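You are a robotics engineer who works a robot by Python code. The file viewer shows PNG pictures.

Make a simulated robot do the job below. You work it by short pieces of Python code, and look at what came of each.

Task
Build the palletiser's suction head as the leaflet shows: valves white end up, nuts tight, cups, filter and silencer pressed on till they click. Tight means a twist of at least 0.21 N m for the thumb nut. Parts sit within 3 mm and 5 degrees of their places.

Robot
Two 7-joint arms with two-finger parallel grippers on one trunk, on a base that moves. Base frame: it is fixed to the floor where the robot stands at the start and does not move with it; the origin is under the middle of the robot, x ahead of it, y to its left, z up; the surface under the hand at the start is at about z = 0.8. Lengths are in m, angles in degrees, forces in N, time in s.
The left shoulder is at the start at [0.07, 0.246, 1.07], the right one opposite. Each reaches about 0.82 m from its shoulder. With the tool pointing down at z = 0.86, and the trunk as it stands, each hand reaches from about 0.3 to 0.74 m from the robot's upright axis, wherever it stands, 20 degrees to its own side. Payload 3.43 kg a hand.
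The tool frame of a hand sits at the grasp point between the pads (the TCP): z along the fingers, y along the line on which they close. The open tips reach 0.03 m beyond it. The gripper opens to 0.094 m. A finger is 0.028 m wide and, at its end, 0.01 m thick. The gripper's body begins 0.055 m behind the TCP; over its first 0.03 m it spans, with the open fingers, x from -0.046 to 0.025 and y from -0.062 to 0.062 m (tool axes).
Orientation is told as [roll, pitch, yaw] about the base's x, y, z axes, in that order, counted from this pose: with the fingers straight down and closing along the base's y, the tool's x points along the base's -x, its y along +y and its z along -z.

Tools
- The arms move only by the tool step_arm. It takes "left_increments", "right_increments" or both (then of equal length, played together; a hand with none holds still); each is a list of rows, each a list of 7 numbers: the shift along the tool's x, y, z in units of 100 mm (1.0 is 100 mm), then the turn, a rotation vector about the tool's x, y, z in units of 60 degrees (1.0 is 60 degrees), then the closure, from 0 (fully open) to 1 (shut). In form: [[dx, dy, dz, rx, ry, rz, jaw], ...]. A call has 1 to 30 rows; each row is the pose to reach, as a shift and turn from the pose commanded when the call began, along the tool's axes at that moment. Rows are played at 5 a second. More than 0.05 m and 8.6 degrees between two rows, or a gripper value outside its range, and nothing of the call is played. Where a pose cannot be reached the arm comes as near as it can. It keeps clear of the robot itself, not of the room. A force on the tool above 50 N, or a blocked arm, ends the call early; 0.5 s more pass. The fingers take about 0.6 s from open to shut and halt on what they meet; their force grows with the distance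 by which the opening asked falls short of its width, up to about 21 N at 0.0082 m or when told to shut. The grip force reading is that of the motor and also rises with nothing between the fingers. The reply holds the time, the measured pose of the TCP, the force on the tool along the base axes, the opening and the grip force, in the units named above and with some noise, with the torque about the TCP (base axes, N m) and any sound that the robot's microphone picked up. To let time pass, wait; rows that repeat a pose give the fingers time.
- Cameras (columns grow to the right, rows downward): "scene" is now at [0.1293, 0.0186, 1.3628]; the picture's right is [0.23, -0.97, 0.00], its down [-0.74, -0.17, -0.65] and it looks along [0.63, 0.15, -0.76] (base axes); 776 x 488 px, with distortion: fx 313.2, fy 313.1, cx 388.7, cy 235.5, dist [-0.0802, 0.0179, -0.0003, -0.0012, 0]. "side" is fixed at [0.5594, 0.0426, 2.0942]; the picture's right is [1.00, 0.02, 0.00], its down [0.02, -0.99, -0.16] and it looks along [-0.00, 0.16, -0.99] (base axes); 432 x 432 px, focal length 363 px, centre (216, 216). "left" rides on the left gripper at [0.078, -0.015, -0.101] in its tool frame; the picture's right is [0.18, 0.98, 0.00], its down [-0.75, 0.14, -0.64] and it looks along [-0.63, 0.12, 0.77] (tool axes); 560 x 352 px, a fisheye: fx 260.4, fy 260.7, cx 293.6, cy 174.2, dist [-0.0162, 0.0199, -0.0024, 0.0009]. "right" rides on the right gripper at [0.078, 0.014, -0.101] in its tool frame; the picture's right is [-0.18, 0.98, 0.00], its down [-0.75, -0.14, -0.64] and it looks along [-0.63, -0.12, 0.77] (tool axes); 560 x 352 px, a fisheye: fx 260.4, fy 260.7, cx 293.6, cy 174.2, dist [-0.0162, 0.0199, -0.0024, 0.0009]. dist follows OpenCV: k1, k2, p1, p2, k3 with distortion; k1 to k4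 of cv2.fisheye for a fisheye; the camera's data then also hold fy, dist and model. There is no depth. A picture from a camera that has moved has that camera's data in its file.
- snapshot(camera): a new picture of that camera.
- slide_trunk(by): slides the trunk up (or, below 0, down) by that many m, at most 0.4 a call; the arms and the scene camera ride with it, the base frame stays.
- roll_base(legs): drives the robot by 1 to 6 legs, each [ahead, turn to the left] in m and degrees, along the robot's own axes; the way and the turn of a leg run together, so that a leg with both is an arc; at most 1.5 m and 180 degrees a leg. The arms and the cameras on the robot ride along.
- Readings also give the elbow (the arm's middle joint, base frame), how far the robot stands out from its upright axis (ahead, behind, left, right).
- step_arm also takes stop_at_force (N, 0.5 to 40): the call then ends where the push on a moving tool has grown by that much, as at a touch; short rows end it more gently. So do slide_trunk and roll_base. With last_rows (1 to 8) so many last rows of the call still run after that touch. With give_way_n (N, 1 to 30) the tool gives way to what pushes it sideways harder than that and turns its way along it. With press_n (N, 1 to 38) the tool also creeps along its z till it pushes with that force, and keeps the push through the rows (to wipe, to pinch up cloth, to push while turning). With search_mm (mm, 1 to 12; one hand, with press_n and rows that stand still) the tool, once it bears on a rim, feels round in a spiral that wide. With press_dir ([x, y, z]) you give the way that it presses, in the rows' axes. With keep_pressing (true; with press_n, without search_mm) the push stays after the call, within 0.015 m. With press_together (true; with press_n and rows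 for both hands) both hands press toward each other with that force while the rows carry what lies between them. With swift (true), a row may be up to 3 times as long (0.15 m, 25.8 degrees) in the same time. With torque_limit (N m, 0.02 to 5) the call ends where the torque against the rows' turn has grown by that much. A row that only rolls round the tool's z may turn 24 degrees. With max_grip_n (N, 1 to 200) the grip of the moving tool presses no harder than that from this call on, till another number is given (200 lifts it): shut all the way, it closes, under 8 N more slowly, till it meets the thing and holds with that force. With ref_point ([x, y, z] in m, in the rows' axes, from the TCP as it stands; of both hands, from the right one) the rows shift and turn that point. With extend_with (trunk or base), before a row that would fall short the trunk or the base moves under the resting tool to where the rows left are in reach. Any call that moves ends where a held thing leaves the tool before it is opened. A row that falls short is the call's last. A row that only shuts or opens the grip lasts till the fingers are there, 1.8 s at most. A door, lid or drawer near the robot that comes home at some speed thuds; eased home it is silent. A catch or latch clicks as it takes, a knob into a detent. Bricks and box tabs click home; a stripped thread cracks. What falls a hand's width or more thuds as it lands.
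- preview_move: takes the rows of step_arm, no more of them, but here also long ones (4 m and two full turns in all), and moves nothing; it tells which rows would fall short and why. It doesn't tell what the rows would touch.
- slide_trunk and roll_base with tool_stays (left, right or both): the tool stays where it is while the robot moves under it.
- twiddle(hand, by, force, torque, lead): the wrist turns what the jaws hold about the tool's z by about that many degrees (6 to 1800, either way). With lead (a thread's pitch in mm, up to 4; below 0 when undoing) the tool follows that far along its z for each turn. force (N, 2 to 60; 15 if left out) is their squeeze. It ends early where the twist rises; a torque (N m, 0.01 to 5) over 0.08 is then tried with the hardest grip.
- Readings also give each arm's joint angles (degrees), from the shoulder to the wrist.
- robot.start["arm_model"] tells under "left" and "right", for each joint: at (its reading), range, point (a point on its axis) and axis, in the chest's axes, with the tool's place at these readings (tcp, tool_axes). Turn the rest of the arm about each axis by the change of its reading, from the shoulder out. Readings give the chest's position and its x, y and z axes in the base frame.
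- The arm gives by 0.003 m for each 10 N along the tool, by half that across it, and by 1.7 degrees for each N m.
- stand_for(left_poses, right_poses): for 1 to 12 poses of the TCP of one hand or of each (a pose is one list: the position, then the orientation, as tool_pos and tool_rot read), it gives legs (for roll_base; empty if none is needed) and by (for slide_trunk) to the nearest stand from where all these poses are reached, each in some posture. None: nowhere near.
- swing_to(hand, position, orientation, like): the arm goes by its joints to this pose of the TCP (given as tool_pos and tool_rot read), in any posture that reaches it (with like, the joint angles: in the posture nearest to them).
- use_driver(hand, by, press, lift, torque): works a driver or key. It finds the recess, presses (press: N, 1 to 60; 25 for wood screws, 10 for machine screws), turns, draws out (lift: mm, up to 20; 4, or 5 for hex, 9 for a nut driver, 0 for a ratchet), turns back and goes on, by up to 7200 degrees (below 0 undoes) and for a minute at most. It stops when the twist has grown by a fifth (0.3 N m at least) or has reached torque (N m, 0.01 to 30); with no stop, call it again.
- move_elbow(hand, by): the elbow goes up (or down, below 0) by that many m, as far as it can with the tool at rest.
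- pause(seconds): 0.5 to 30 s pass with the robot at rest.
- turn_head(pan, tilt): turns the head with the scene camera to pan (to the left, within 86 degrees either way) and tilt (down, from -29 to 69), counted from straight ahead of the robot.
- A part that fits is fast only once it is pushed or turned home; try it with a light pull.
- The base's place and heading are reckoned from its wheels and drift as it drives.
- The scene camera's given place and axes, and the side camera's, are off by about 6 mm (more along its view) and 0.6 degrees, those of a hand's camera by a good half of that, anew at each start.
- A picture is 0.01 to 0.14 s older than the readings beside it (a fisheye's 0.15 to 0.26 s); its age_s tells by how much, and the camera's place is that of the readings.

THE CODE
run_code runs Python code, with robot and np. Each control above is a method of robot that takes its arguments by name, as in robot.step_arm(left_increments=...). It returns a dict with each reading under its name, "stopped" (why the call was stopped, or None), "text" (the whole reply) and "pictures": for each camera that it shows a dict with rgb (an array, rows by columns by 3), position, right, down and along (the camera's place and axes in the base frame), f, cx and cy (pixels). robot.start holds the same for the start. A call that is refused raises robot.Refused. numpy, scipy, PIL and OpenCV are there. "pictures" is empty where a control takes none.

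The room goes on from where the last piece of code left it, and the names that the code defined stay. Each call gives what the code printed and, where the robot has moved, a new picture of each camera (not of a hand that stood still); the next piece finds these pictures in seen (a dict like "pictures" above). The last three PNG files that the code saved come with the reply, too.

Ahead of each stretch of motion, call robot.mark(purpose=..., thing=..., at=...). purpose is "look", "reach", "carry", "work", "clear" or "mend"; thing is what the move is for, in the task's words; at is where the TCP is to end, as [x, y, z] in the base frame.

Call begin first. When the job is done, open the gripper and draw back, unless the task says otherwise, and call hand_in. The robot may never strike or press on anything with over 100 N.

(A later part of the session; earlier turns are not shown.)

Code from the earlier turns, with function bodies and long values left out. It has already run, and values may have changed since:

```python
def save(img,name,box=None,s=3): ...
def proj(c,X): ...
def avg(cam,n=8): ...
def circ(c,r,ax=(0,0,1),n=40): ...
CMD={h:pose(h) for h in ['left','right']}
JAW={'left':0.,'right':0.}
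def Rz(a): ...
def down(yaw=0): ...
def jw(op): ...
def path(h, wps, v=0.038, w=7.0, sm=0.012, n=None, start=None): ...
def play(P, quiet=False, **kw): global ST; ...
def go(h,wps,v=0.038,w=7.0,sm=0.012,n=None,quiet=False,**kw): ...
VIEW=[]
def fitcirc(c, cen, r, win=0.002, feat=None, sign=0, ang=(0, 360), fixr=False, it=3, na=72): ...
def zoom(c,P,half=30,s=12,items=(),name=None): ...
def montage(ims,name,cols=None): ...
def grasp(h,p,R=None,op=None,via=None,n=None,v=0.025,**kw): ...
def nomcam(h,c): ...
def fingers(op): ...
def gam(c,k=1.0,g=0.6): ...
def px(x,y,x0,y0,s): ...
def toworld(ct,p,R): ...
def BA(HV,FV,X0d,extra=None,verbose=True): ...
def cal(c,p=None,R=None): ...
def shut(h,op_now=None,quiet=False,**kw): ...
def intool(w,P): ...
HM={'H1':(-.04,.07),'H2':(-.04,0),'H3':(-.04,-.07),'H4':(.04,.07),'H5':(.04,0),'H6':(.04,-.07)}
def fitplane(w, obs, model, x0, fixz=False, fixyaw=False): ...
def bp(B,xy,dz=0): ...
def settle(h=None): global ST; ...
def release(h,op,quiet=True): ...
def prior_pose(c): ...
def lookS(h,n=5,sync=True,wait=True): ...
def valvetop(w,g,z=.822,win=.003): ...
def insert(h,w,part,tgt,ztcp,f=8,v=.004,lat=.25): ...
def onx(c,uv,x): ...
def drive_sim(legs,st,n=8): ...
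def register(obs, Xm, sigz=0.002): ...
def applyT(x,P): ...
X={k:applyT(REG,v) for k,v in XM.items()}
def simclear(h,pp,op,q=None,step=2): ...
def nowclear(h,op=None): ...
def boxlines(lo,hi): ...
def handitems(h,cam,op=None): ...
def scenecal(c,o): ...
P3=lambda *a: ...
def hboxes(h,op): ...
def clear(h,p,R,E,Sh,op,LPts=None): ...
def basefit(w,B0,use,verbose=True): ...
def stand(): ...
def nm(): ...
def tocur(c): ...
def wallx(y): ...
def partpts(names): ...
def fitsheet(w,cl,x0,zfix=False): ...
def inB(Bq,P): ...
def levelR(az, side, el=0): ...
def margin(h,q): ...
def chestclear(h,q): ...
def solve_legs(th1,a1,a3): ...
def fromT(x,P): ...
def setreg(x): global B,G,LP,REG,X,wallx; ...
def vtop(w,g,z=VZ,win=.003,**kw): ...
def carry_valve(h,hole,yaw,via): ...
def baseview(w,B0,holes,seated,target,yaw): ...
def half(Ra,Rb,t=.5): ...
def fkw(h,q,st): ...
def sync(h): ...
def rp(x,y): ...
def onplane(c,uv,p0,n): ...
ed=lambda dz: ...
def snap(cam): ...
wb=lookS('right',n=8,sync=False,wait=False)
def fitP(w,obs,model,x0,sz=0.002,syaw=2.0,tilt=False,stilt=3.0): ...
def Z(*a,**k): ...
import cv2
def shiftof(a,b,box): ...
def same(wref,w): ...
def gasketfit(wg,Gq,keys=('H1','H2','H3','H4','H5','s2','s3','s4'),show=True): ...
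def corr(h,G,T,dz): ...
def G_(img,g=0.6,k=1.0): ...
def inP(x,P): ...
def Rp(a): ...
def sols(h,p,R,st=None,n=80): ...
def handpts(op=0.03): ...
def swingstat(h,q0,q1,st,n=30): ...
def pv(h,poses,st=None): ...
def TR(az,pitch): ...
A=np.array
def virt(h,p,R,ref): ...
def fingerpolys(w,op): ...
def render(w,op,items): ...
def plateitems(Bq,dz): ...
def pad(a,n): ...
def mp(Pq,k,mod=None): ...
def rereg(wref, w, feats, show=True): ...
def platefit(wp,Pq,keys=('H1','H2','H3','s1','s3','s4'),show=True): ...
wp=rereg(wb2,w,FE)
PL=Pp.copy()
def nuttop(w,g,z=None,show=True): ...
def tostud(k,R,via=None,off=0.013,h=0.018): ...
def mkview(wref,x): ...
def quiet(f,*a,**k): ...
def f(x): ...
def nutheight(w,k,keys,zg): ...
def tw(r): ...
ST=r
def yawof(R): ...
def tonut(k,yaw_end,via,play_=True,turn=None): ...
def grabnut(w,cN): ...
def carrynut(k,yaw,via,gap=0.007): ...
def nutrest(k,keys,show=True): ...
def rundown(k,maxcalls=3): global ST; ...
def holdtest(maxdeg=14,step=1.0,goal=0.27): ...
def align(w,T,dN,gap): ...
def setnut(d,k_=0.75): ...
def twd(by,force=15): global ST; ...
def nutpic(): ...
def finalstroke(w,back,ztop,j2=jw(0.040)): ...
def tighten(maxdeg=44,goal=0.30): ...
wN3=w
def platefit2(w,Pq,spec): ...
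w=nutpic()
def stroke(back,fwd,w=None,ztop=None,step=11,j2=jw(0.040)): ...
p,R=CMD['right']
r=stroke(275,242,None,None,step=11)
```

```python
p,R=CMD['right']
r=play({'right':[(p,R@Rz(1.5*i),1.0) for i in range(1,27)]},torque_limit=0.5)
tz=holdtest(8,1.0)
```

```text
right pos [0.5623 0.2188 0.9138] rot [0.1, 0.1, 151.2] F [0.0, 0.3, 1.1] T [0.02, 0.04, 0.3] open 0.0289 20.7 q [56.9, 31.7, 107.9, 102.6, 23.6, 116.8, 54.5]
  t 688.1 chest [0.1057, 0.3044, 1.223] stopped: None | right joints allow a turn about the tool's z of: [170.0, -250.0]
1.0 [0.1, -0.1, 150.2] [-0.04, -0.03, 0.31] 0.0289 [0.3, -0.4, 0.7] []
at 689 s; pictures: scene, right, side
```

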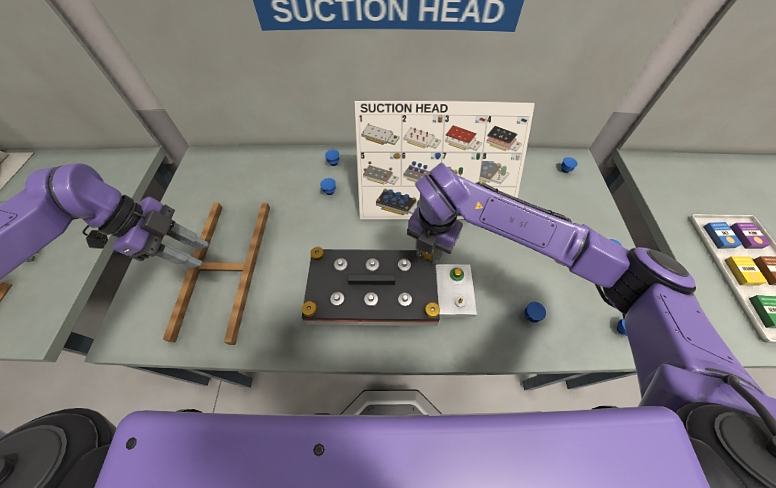

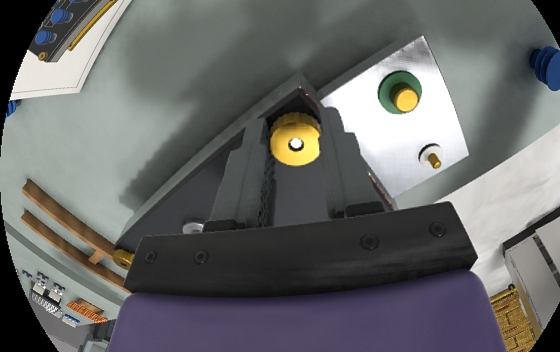

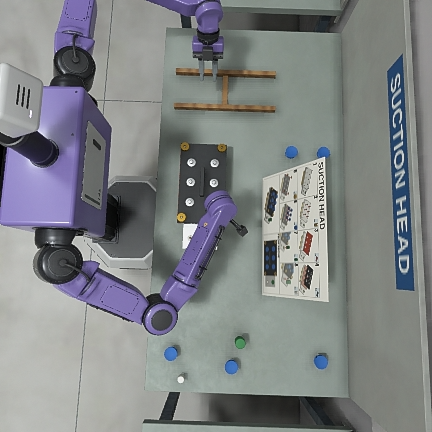

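```python
v68=cal(VIEW[68]); v83=cal(VIEW[83]); v76=cal(VIEW[76]); v84=cal(VIEW[84]); v72=cal(VIEW[72])
ims=[Z({**v,'rgb':G_(v['rgb'],0.7)},X[k]-[0,0,0.015],half=32,s=8) for v,k in ((v68,'C5'),(v83,'C1'),(v76,'C1'),(v84,'C1'),(wp,'C1'),(v72,'C1'))]
montage(ims,nm(),3)
```

```text
at 689 s; pictures: p080.png
```

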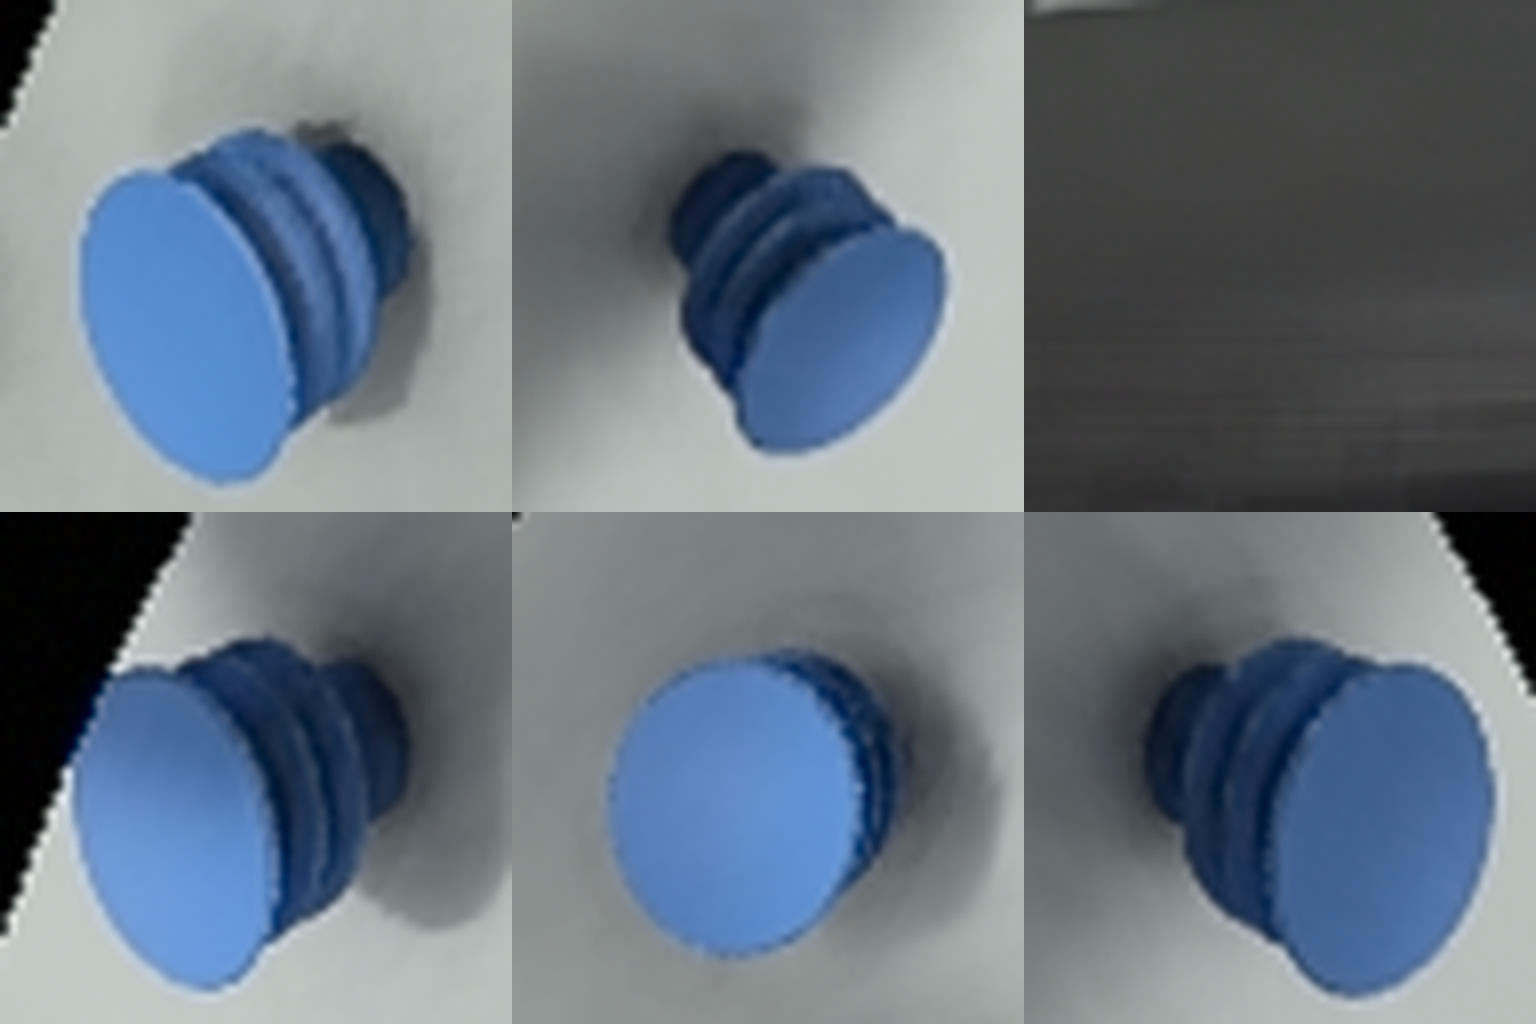

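```python
def cuptop(w,g,r=0.0205,win=0.004,fixr=False,ang=(0,360)):
    c,r_,e=fitcirc(w,A(g,float),r,win=win,feat=(0,0.3,1) if False else (-1,0.0,1),sign=0,ang=ang,fixr=fixr)
    return c,r_,e
def cuptop2(w,g,r=0.0205):
    # top face by its own brightness: grow a region from the centre, then fit a circle on the plane
    uv=proj(w,A(g)).ravel(); img=np.asarray(w['rgb'],np.float32)
    s=6; hf=60; x0,y0=int(uv[0])-hf,int(uv[1])-hf
    crop=cv2.warpAffine(img,np.float32([[s,0,-x0*s+(s-1)/2],[0,s,-y0*s+(s-1)/2]]),(2*hf*s,2*hf*s),flags=cv2.INTER_CUBIC)
    return crop
views={'83':v83,'84':v84,'wp':wp,'72':v72,'wb':wb,'73':cal(VIEW[73])}
for z in (0.832,0.835,0.838):
    out=[]
    for n_,v in views.items():
        g=A([0.446,-0.019,z])
        # far side arc only (silhouette of the lip)
        dv=g-A(v['position']); a0=np.degrees(np.arctan2(dv[1],dv[0]))
        c,r_,e=fitcirc(v,g,0.0205,win=0.005,feat=(-1,0,1),sign=0,ang=(a0-100,a0+100))
        c,r_,e=fitcirc(v,c,r_,win=0.002,feat=(-1,0,1),sign=0,ang=(a0-100,a0+100))
        out.append(np.r_[c[:2],r_,e])
    print(z,np.round(out,4).tolist(),np.round(np.std(A(out)[:,:2],0),4))
```

```text
0.832 [[0.4406, -0.0243, 0.0217, 0.0001], [0.4457, -0.0224, 0.0218, 0.0001], [0.4468, -0.0186, 0.0217, 0.0001], [0.4427, -0.024, 0.0219, 0.0001], [0.4469, -0.0217, 0.0215, 0.0001], [0.4443, -0.0212, 0.0217, 0.0001]] [0.0023 0.0019]
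0.835 [[0.4437, -0.0208, 0.0213, 0.0001], [0.4464, -0.0183, 0.0215, 0.0001], [0.4464, -0.0169, 0.0215, 0.0001], [0.4438, -0.0205, 0.0216, 0.0001], [0.4467, -0.0181, 0.0213, 0.0001], [0.4454, -0.0175, 0.0213, 0.0001]] [0.0012 0.0015]
0.838 [[0.4467, -0.0172, 0.021, 0.0001], [0.447, -0.0141, 0.0211, 0.0001], [0.446, -0.0151, 0.0213, 0.0001], [0.4448, -0.017, 0.0213, 0.0001], [0.4465, -0.0146, 0.0211, 0.0001], [0.4465, -0.0138, 0.021, 0.0001]] [0.0007 0.0013]
at 689 s; pictures: none, as the robot has not moved
```

```python
c0=A([0.446,-0.0163,0])
def cupitems(c):
    return [(circ(A([c[0],c[1],z]),r_),col,'l') for z,r_,col in ((0.8372,0.0211,(255,0,0)),(0.825,0.0185,(0,255,0)),(0.818,0.0185,(255,255,0)),(0.8,0.011,(255,0,255)))]
ims=[]
for n_ in ('83','84','72'):
    v=views[n_]; g=A([0.446,-0.0163,0.8372]); dv=g-A(v['position']); a0=np.degrees(np.arctan2(dv[1],dv[0]))
    c,r_,e=fitcirc(v,g,0.0211,win=0.004,feat=(-1,0,1),sign=0,ang=(a0-100,a0+100),fixr=True)
    ims.append(Z({**v,'rgb':G_(v['rgb'],0.6)},c-[0,0,0.015],half=30,s=10,items=cupitems(c)))
montage(ims,nm(),3)
sc=avg('scene',8); sd=avg('side',8)
save(G_(wN3['rgb'],0.8),nm(),None,2)
save(sd['rgb'],nm(),(150,130,350,400),5)
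```

```text
at 689 s; pictures: p081.png, p082.png, p083.png
```

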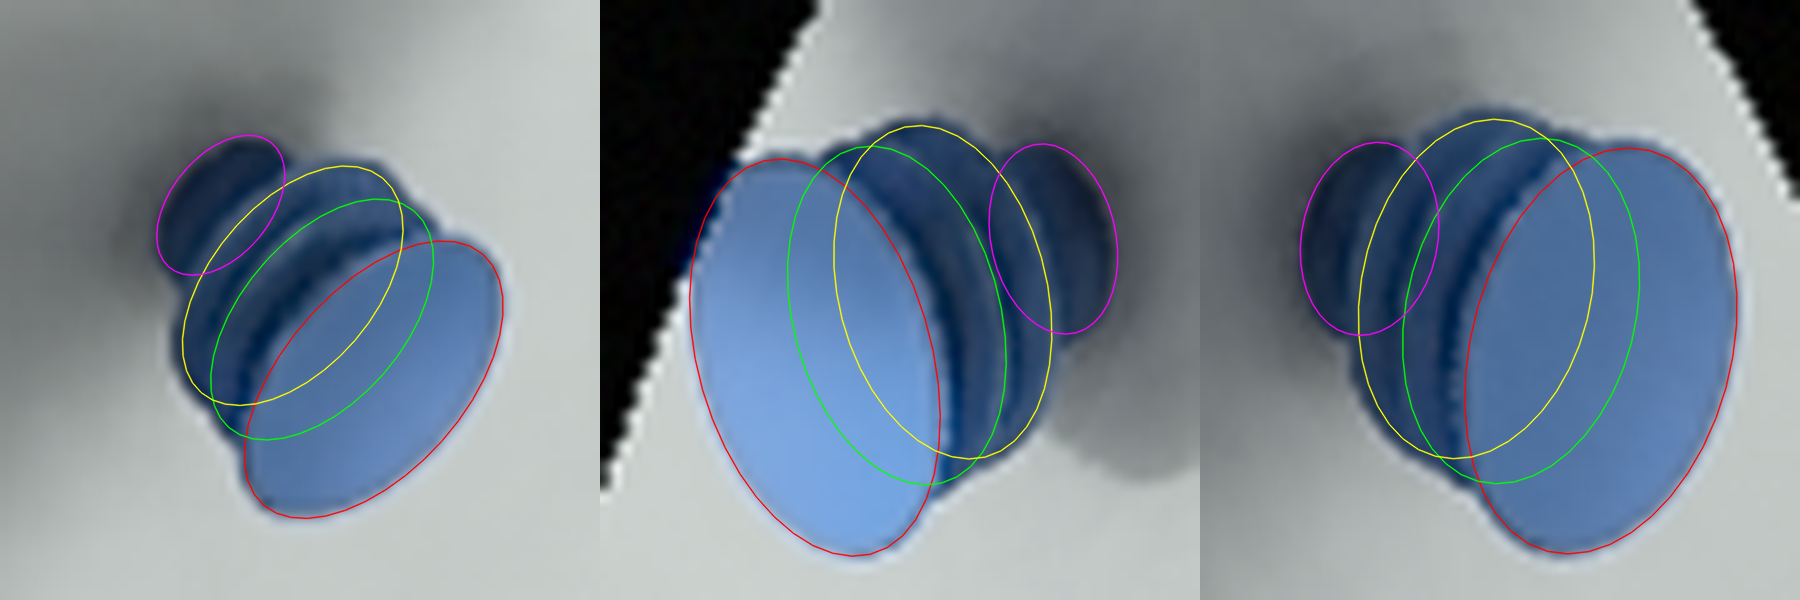

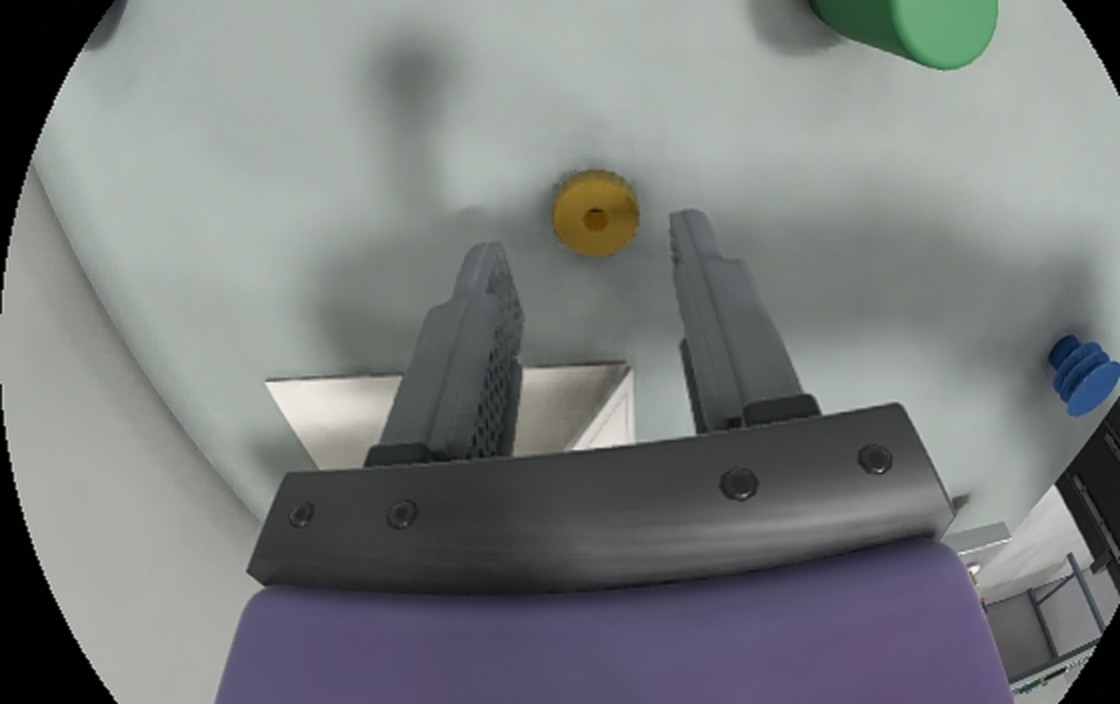

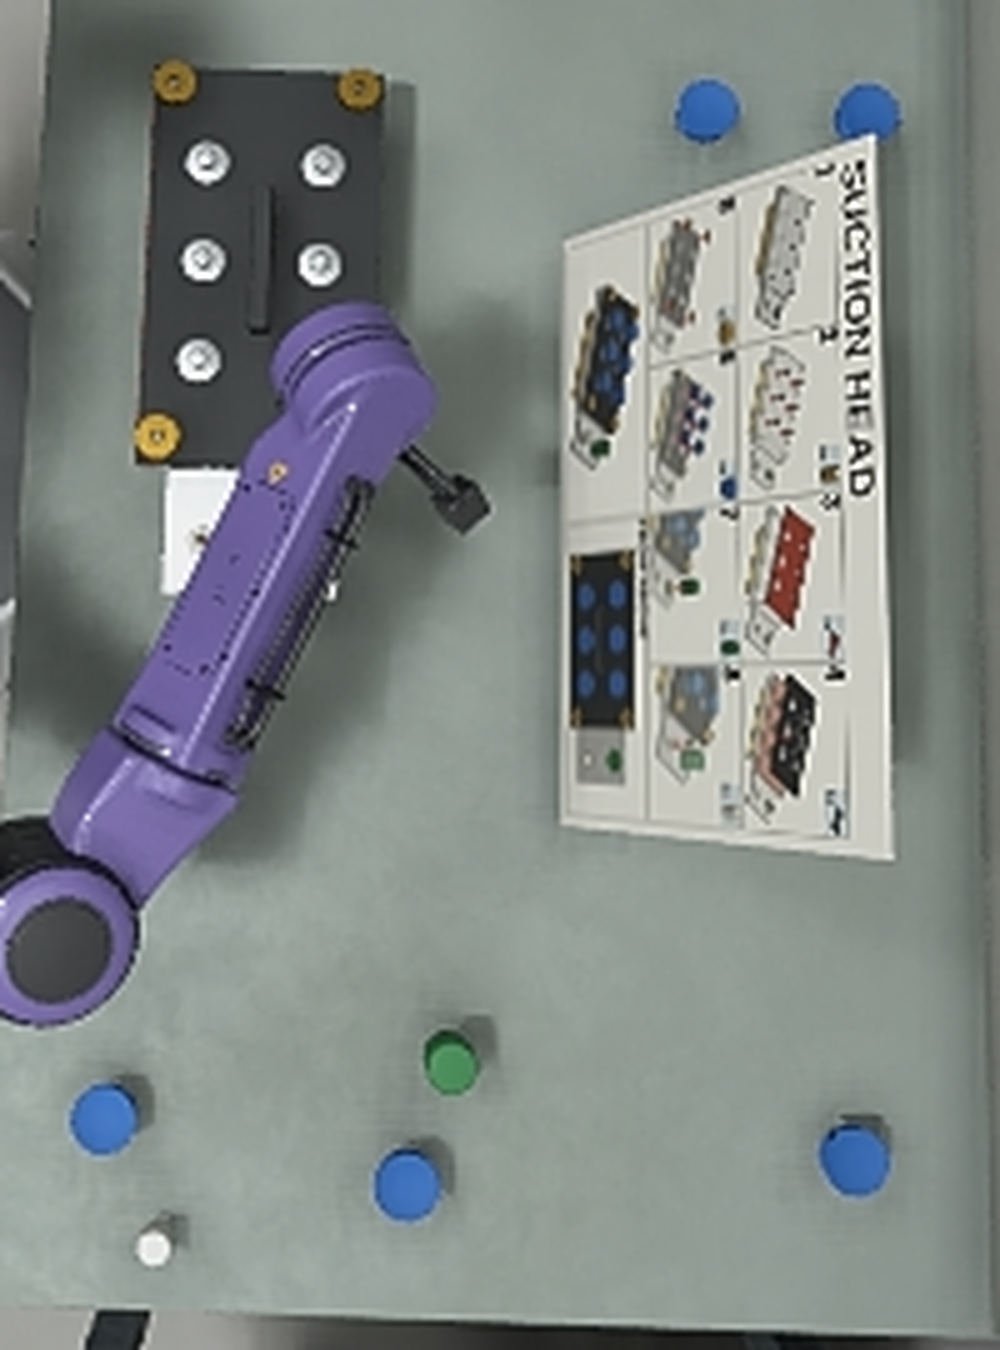

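```python
ZC=0.8375
CP={'C1':A([0.446,-0.0163,ZC]),'C2':A([0.405,-0.227,ZC]),'C3':A([0.607,-0.267,ZC])}
jc=jw(0.060)
def travel(h,pts,yaw_end,jaw,lift=0.045,v=0.038,turn=None,jaw0=None,last=None):
    p,R0=CMD[h]; y0=yawof(R0)
    dy=turn if turn is not None else (yaw_end-y0+180)%360-180
    pts=[p+[0,0,lift]]+[A(v_,float) for v_ in pts]
    L=np.cumsum([0]+[np.linalg.norm(b-a) for a,b in zip(pts[:-1],pts[1:])]); L/=L[-1]
    wps=[(pt,down(y0+dy*t),jaw if (i>0 or jaw0 is None) else jaw0) for i,(pt,t) in enumerate(zip(pts,L))]
    if last is not None: wps.append((A(last,float),wps[-1][1],jaw))
    return path(h,wps,v=v,w=8.0,sm=0.01)
robot.mark(purpose='reach',thing='cup',at=[0.446,-0.016,0.8435])
r=release('right',0.044)
pp=travel('right',[(0.50,0.08,0.955),(0.452,-0.008,0.92)],178,jc,jaw0=jw(0.044),last=(0.446,-0.0163,0.893))
r=play({'right':pp})
w=lookS('right',n=6)
def cupfit(w,g,show=True,ang=None,fixr=False):
    g=A(g,float); dv=g-A(w['position']); a0=np.degrees(np.arctan2(dv[1],dv[0]))
    ang=ang or (a0-105,a0+105)
    c,r_,e=fitcirc(w,g,0.0211,win=0.007,feat=(-1,0,1),sign=0,ang=ang,fixr=True)
    c,r_,e=fitcirc(w,c,0.0211,win=0.002,feat=(-1,0,1),sign=0,ang=ang,fixr=fixr)
    print('cup',np.round(c,4),round(r_,4),round(e,5),'tool',np.round(intool(w,c),4))
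    if show: save(Z({**w,'rgb':G_(w['rgb'],0.6)},c-[0,0,0.015],half=70,s=7,items=[(pts+[0,0,c[2]-0.8372],col,kd) for pts,col,kd in cupitems(c)]),nm(),None,1)
    return c,r_
cC,rC=cupfit(w,CP['C1'])
```

```text
right pos [ 0.4513 -0.0183  0.8946] rot [0.0, 0.0, 179.0] F [-0.2, 0.3, 0.2] T [0.04, -0.03, -0.05] open 0.0604 0.0 q [42.7, 85.7, 111.3, 130.2, 45.1, 86.3, 22.3]
  t 691.9 chest [0.1059, 0.3036, 1.222] stopped: None | right joints allow a turn about the tool's z of: [150.0, -190.0]
view 85 right cam-tcp [ 0.4497 -0.0174  0.8946] [  0.03   0.01 179.01] cmd [ 0.446  -0.0163  0.893 ] meas [ 0.4512 -0.0184  0.8945]
cup [ 0.4456 -0.0175  0.8375] 0.0214 9e-05 tool [-0.0048 -0.0003  0.057 ]
at 692 s; pictures: scene, right, side, p084.png
```

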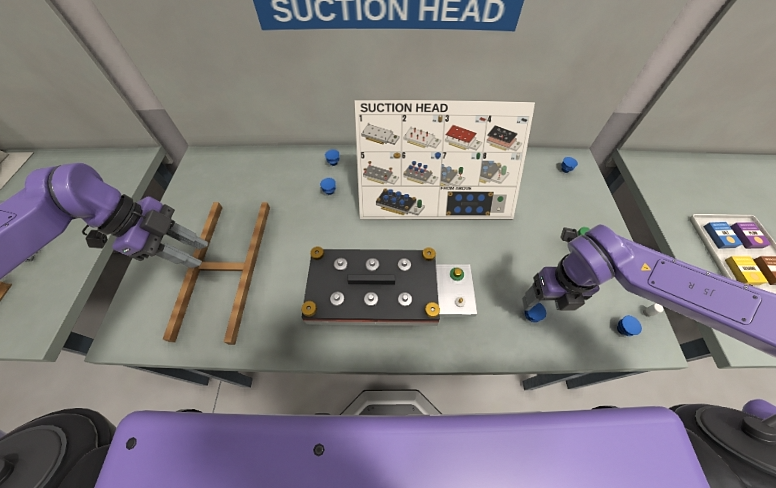

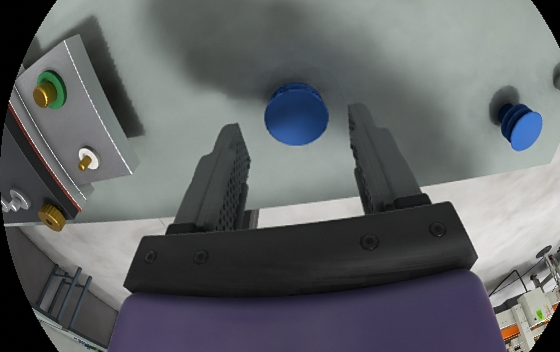

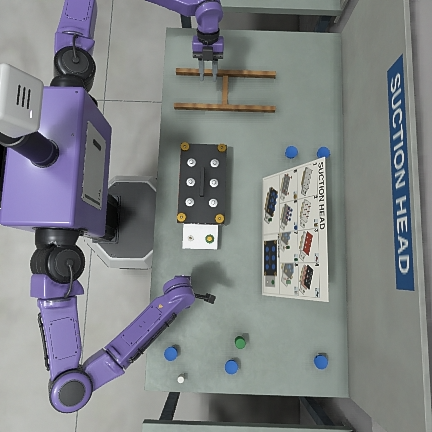

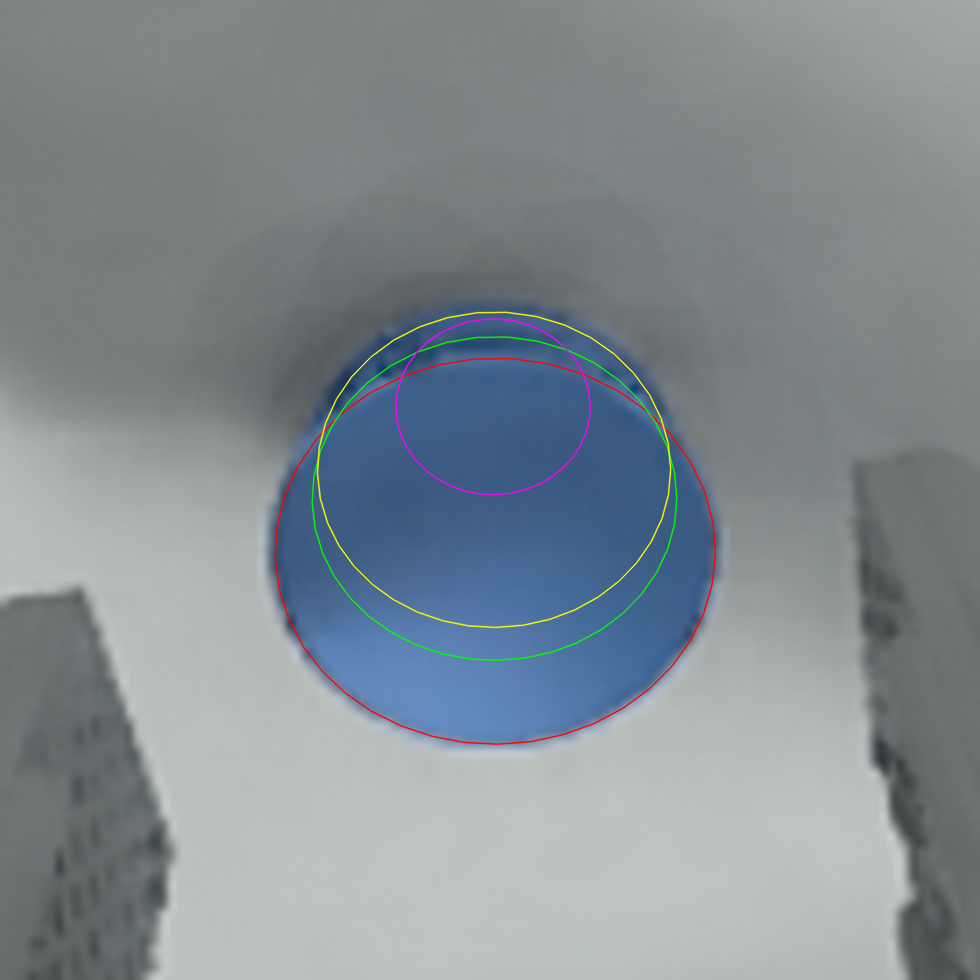

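```python
def grabcup(h,w,c,depth=0.006):
    p,R=CMD[h]
    d=intool(w,c)
    assert np.hypot(d[0],d[1])<0.012
    pg=p+R@A([d[0],d[1],0]); pg2=pg+R@A([0,0,d[2]-depth])
    Rv=down(yawof(R))
    r=go(h,[(pg+(pg2-pg)*0.25,Rv,JAW[h]),(pg2,Rv,JAW[h])],v=0.016,sm=0.004)
    r=shut(h)
    w=lookS(h,n=6,wait=False)
    zt=(w['tcp'][2]+ST[h+'_tool_pos'][2])/2-ZC
    return zt,w
zt,wgrip=grabcup('right',w,cC)
print(zt)
def cupinhand(w,zt,show=True):
    g=w['tcp']+w['R']@A([0,0,zt]); dv=g-A(w['position']); a0=np.degrees(np.arctan2(dv[1],dv[0]))
    return cupfit(w,g,show=show,ang=(a0-60,a0+60),fixr=True)
c,_=cupinhand(wgrip,zt)
```

```text
right pos [ 0.4465 -0.0179  0.8422] rot [0.0, 0.0, 179.0] F [0.0, -0.1, -0.2] T [0.0, 0.0, 0.02] open 0.0604 0.1 q [39.7, 81.7, 106.3, 125.5, 40.9, 79.7, 26.1]
  t 693.9 chest [0.106, 0.3036, 1.222] stopped: None | right joints allow a turn about the tool's z of: [150.0, -200.0]
right pos [ 0.4467 -0.0178  0.8418] rot [0.0, 0.0, 179.0] F [0.7, 0.6, 0.0] T [0.01, 0.01, 0.0] open 0.0398 20.4 q [39.7, 81.6, 106.2, 125.5, 40.9, 79.7, 26.1]
  t 695.1 chest [0.1061, 0.3036, 1.222] stopped: None | right joints allow a turn about the tool's z of: [150.0, -200.0]
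view 86 right cam-tcp [ 0.4459 -0.0187  0.8434] [  0.04   0.06 178.96] cmd [ 0.4456 -0.0175  0.8435] meas [ 0.4467 -0.0178  0.8418]
0.004702586274777487
cup [ 0.4473 -0.0188  0.8379] 0.0211 9e-05 tool [0.001  0.0006 0.0047]
at 695 s; pictures: scene, right, side, p085.png
```

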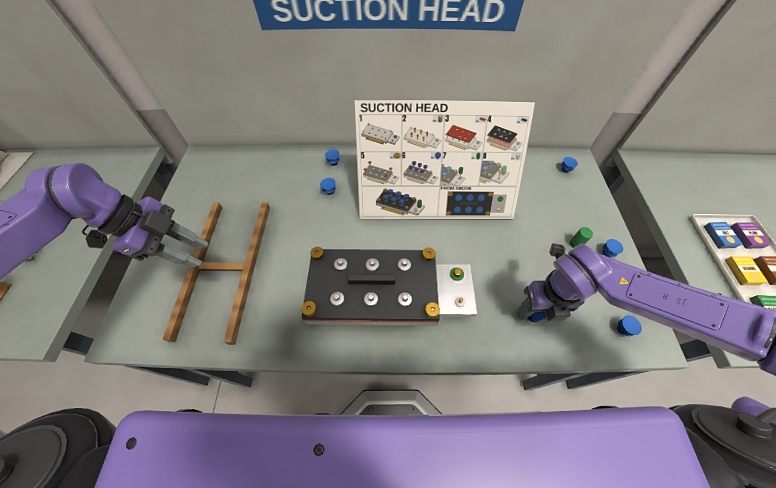

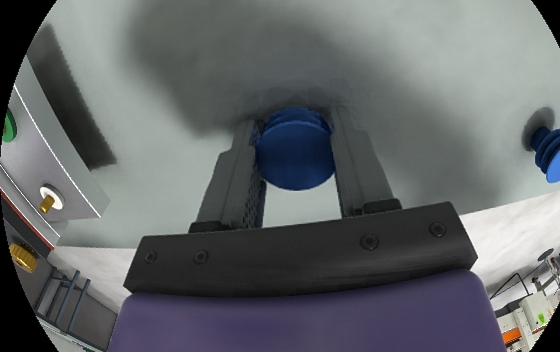

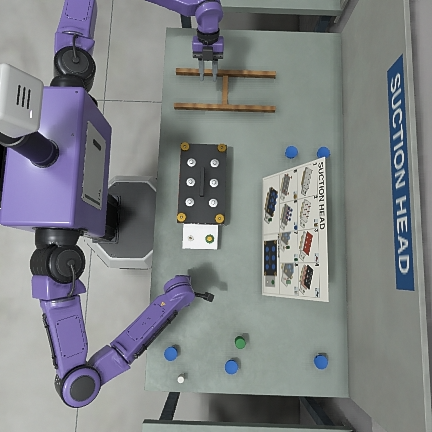

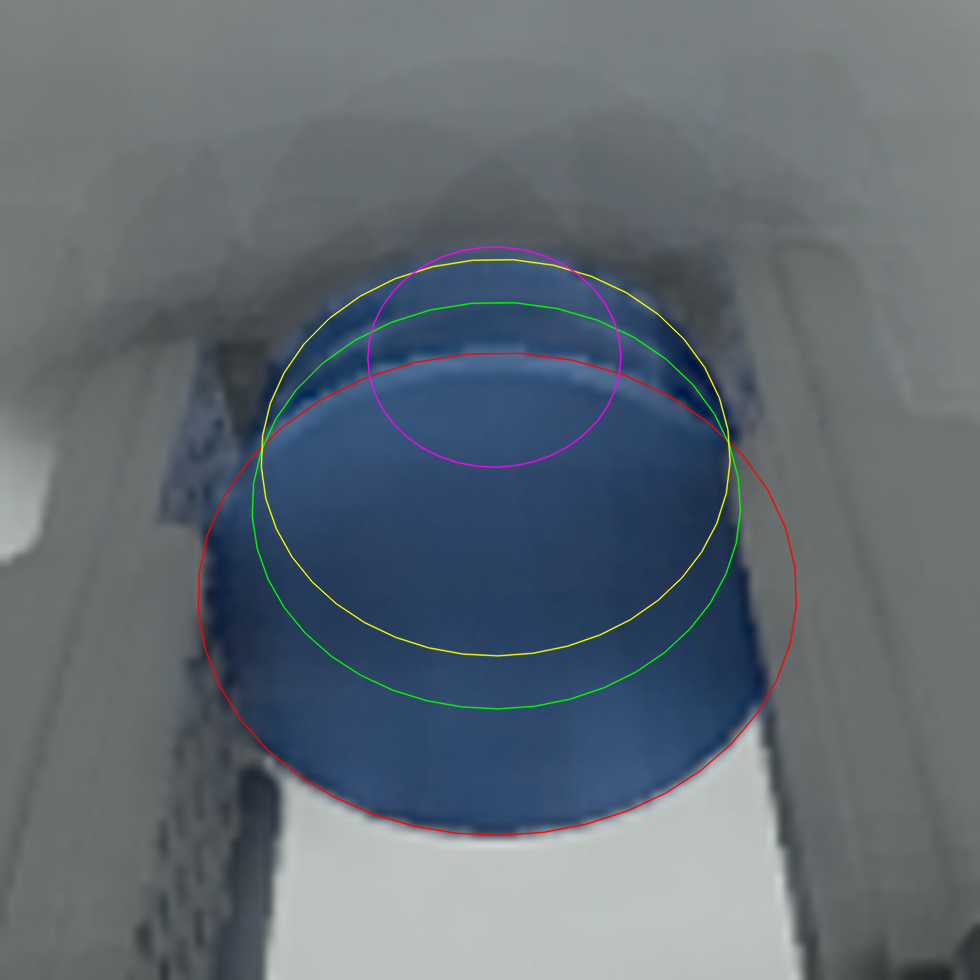

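```python
dC=A([0.0002,0.0001,zt]); HC=0.038; HB=0.017
def carrycup(h,k,yaw,via,dC,gap=0.008,lift=0.05,turn=None):
    T=bp(PL,HM[k],HB); R=down(yaw)
    ph=T+A([0,0,gap+HC])-R@dC
    robot.mark(purpose='carry',thing='cup',at=[float(T[0]),float(T[1]),float(PL[2]+0.0055+HC+dC[2])])
    pp=travel(h,list(via)+[ph+[0,0,0.022]],yaw,1.0,lift=lift,last=ph,turn=turn)
    return play({h:pp})
r=carrycup('right','H5',178,[(0.47,0.07,0.955),(0.53,0.27,0.975)],dC)
w=lookS('right',n=8)
Pf=platefit(w,PL,keys=('H4','H6'),show=True)
c,_=cupinhand(w,dC[2])
T=bp(Pf,HM['H5'],HB)
d=T+[0,0,HC]-(w['tcp']+w['R']@dC); print('rest',np.round(d,4))
```

```text
right pos [0.541  0.3447 0.947 ] rot [0.0, 0.1, 177.9] F [0.1, -0.3, 0.1] T [-0.06, 0.02, 0.0] open 0.0398 20.8 q [63.9, 11.1, 103.1, 92.7, 22.8, 121.4, 36.7]
  t 698.5 chest [0.105, 0.3043, 1.2234] stopped: None | right joints allow a turn about the tool's z of: [180.0, -230.0]
view 87 right cam-tcp [0.5412 0.3446 0.9466] [ -0.04   0.14 178.04] cmd [0.5425 0.3445 0.9468] meas [0.5411 0.3445 0.9469]
H4 [-0.  0.  0.] 0.014 8e-05
H6 [-0.0001 -0.0001  0.    ] 0.0139 8e-05
[ 0.5017  0.3436  0.8789 -1.229  -0.     -0.    ] [ 0.  0. -0. -0.]
[ 0.5017  0.3436  0.8789 -1.229  -0.     -0.    ] [ 0. -0. -0. -0.]
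cup [0.5419 0.3442 0.9421] 0.0211 7e-05 tool [0.0008 0.0004 0.0047]
rest [ 0.0003 -0.0018 -0.0082]
at 699 s; pictures: scene, right, side, p086.png, p087.png
```

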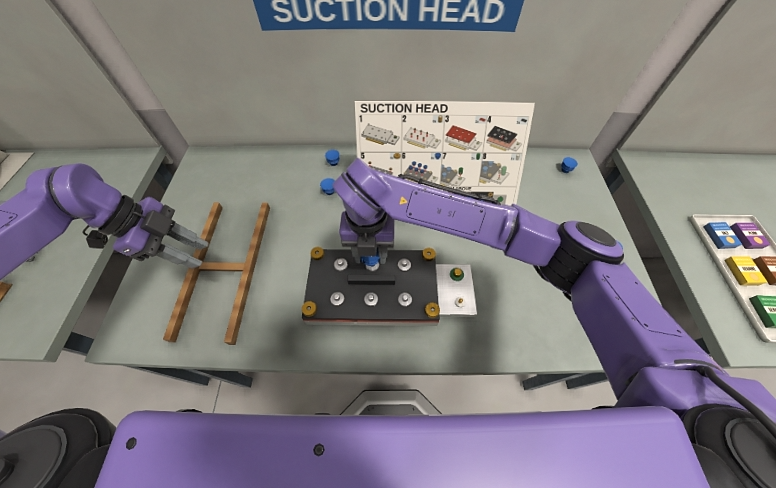

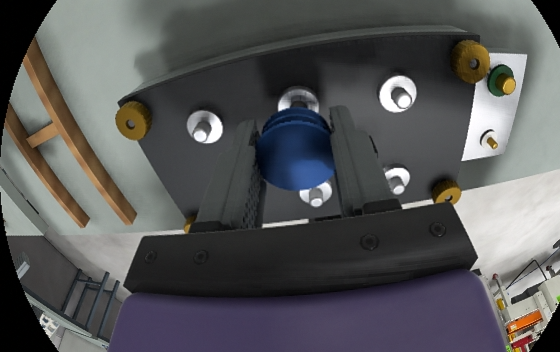

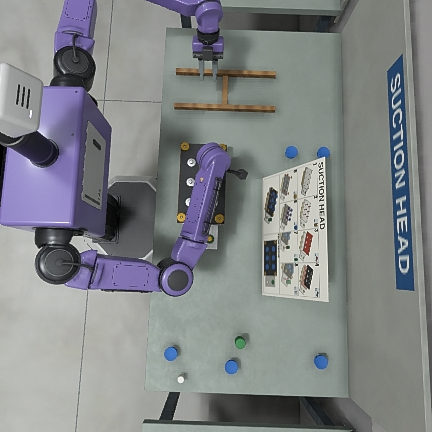

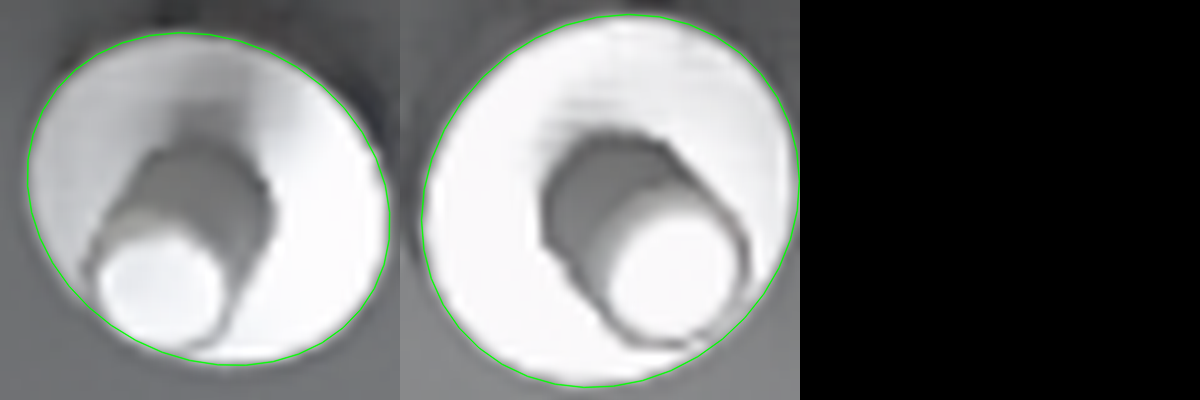

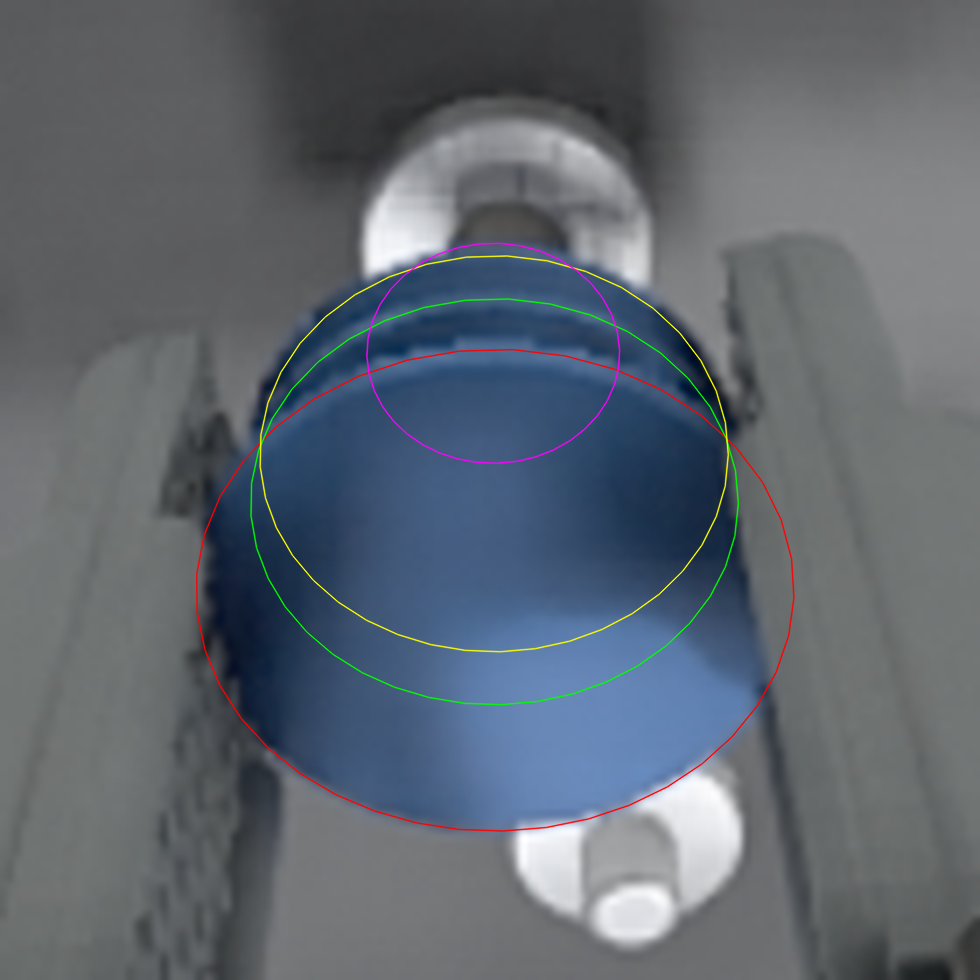

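```python
STD=set(ST.keys())|{'left joints allow a turn about the tool\'s z of','right joints allow a turn about the tool\'s z of'}
def extra(r): return {k:v for k,v in r.items() if k not in STD and k!='pictures' and not k.startswith('stopped')}
def setcup(h,d,f=20,k_=0.75,over=0.008):
    p,R=CMD[h]; z0=ST[h+'_tool_pos'][2]
    p1=p+[d[0]*k_,d[1]*k_,-0.001]
    r=go(h,[(p1,R,1.0),(A([p1[0],p1[1],p[2]+d[2]-0.0115-over]),R,1.0)],v=0.002,sm=0.001,stop_at_force=f)
    dep=z0-ST[h+'_tool_pos'][2]+d[2]
    print('depth on barb %.1f mm'%(dep*1000), ST[h+'_ft_force'],extra(r))
    return r
robot.mark(purpose='work',thing='cup',at=[0.5427,0.3445,0.9273])
r=setcup('right',A([0.0,-0.0016,d[2]]),f=18)
w=lookS('right',n=6,sync=False)
Pf=quiet(platefit,w,PL,keys=('H4','H6'),show=False)
c,_=cupinhand(w,dC[2])
T=bp(Pf,HM['H5'],HB)
print('rest',np.round(T+[0,0,HC]-(w['tcp']+w['R']@dC),4),ST['right_mean force'],extra(ST))
```

```text
right pos [0.5431 0.3446 0.9284] rot [-0.1, 0.2, 178.0] F [2.8, -0.5, 1.0] T [0.05, -0.08, -0.05] open 0.0398 21.0 q [62.1, 11.4, 102.4, 91.8, 22.3, 118.9, 37.2]
  t 702.9 chest [0.1052, 0.3041, 1.2231] stopped: stopped in row 16 (right hand): the force on the tool changed by as much as was asked; the commanded pose now lies on the row's line, as far along as the tool got | right joints allow a turn about the tool's z of: [190.0, -230.0] / heard: snap / stopped in row 16 (right hand): the force on the tool changed by as much as was asked; the commanded pose now lies on the row's line, as far along as the tool got
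depth on barb 10.3 mm [2.8, -0.5, 1.0] {'heard': 'snap'}
view 88 right cam-tcp [0.5425 0.3444 0.9292] [ -0.     0.36 177.91] cmd [0.5431 0.3446 0.9284] meas [0.5431 0.3446 0.9284]
cup [0.5434 0.344  0.9241] 0.0211 7e-05 tool [0.0006 0.0005 0.0047]
rest [-0.0014  0.0001  0.0102] [2.44, -1.11, 1.1] {}
at 703 s; pictures: scene, right, side, p088.png
```

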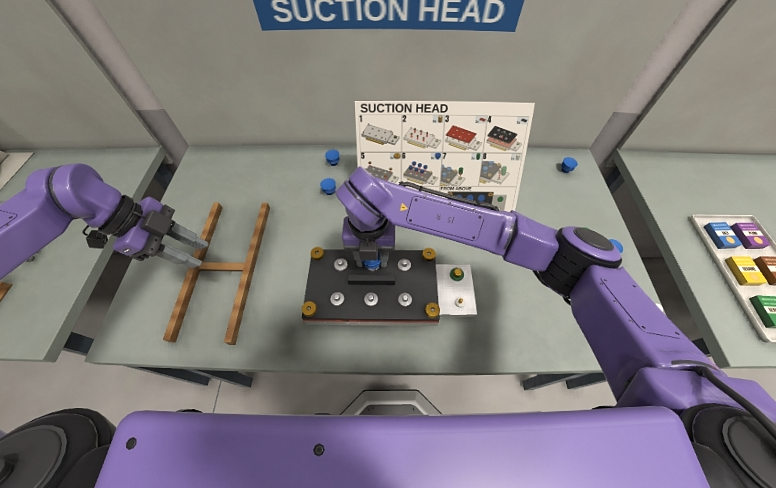

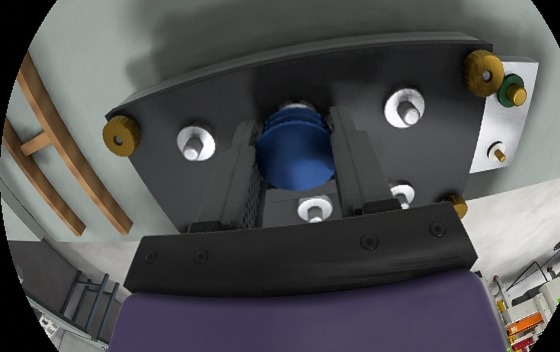

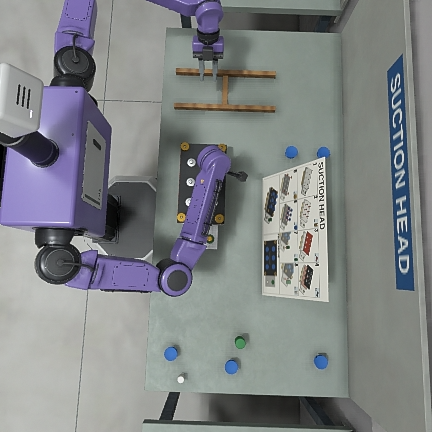

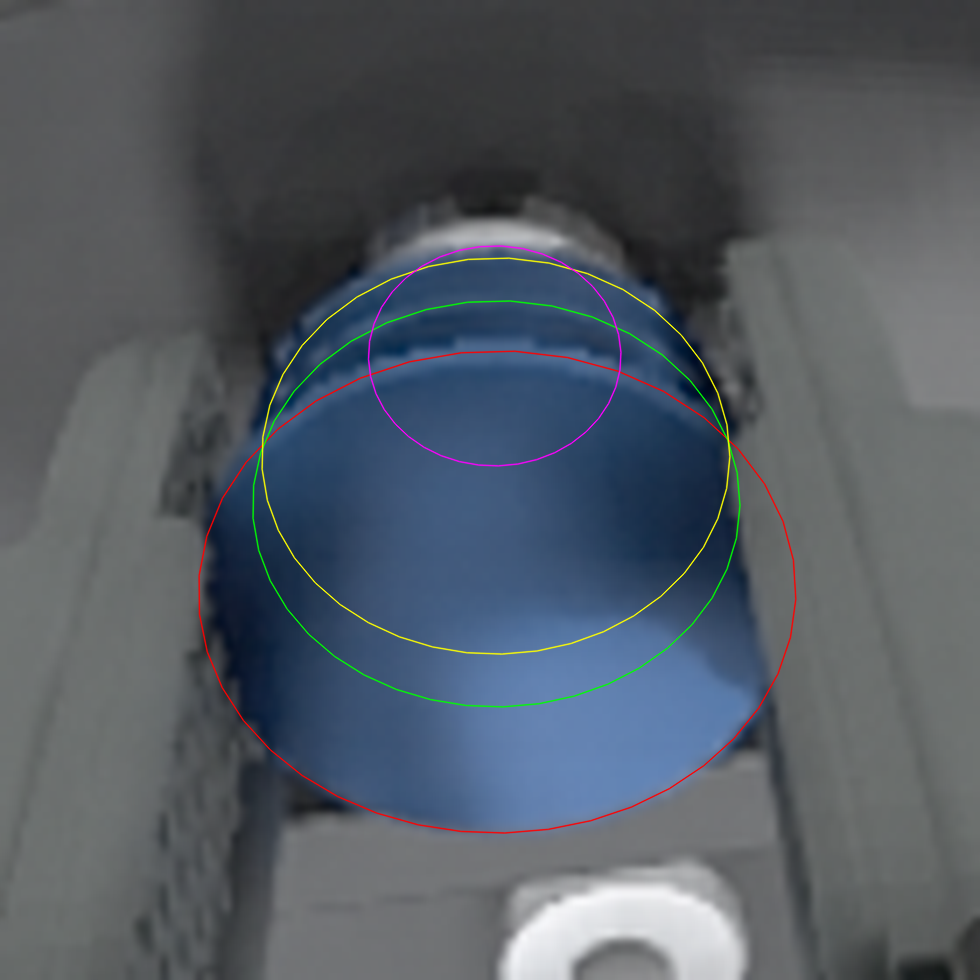

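```python
def pull(h,dz=0.0016):
    p,R=CMD[h]; z0=ST[h+'_tool_pos'][2]; p2=p+[0,0,dz]
    r=play({h:[(p2,R,1.0)]*3},quiet=True)
    print('pull: F',r.get(h+'_mean force'),r[h+'_ft_force'],'rose %.1f mm'%((r[h+'_tool_pos'][2]-z0)*1000),extra(r))
    return r
r=pull('right')
```

```text
pull: F [3.03, -0.02, -0.8] [2.1, 0.3, -1.6] rose 0.0 mm {}
at 704 s; pictures: scene, side
```

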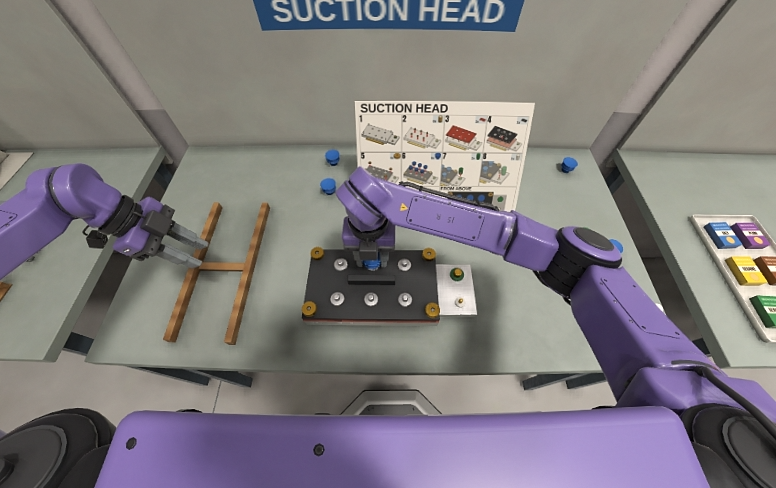

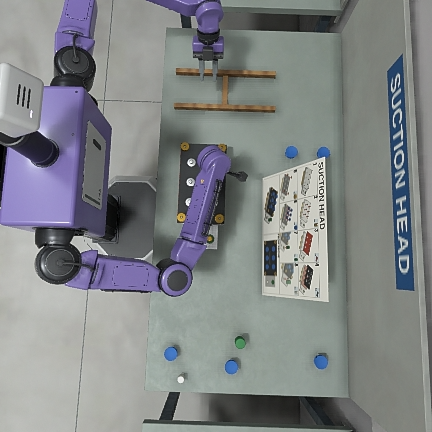

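```python
r=pull('right',0.0012)
```

```text
pull: F [1.87, -0.76, -4.61] [2.4, 0.3, -4.9] rose 0.0 mm {}
at 705 s; pictures: scene, side
```

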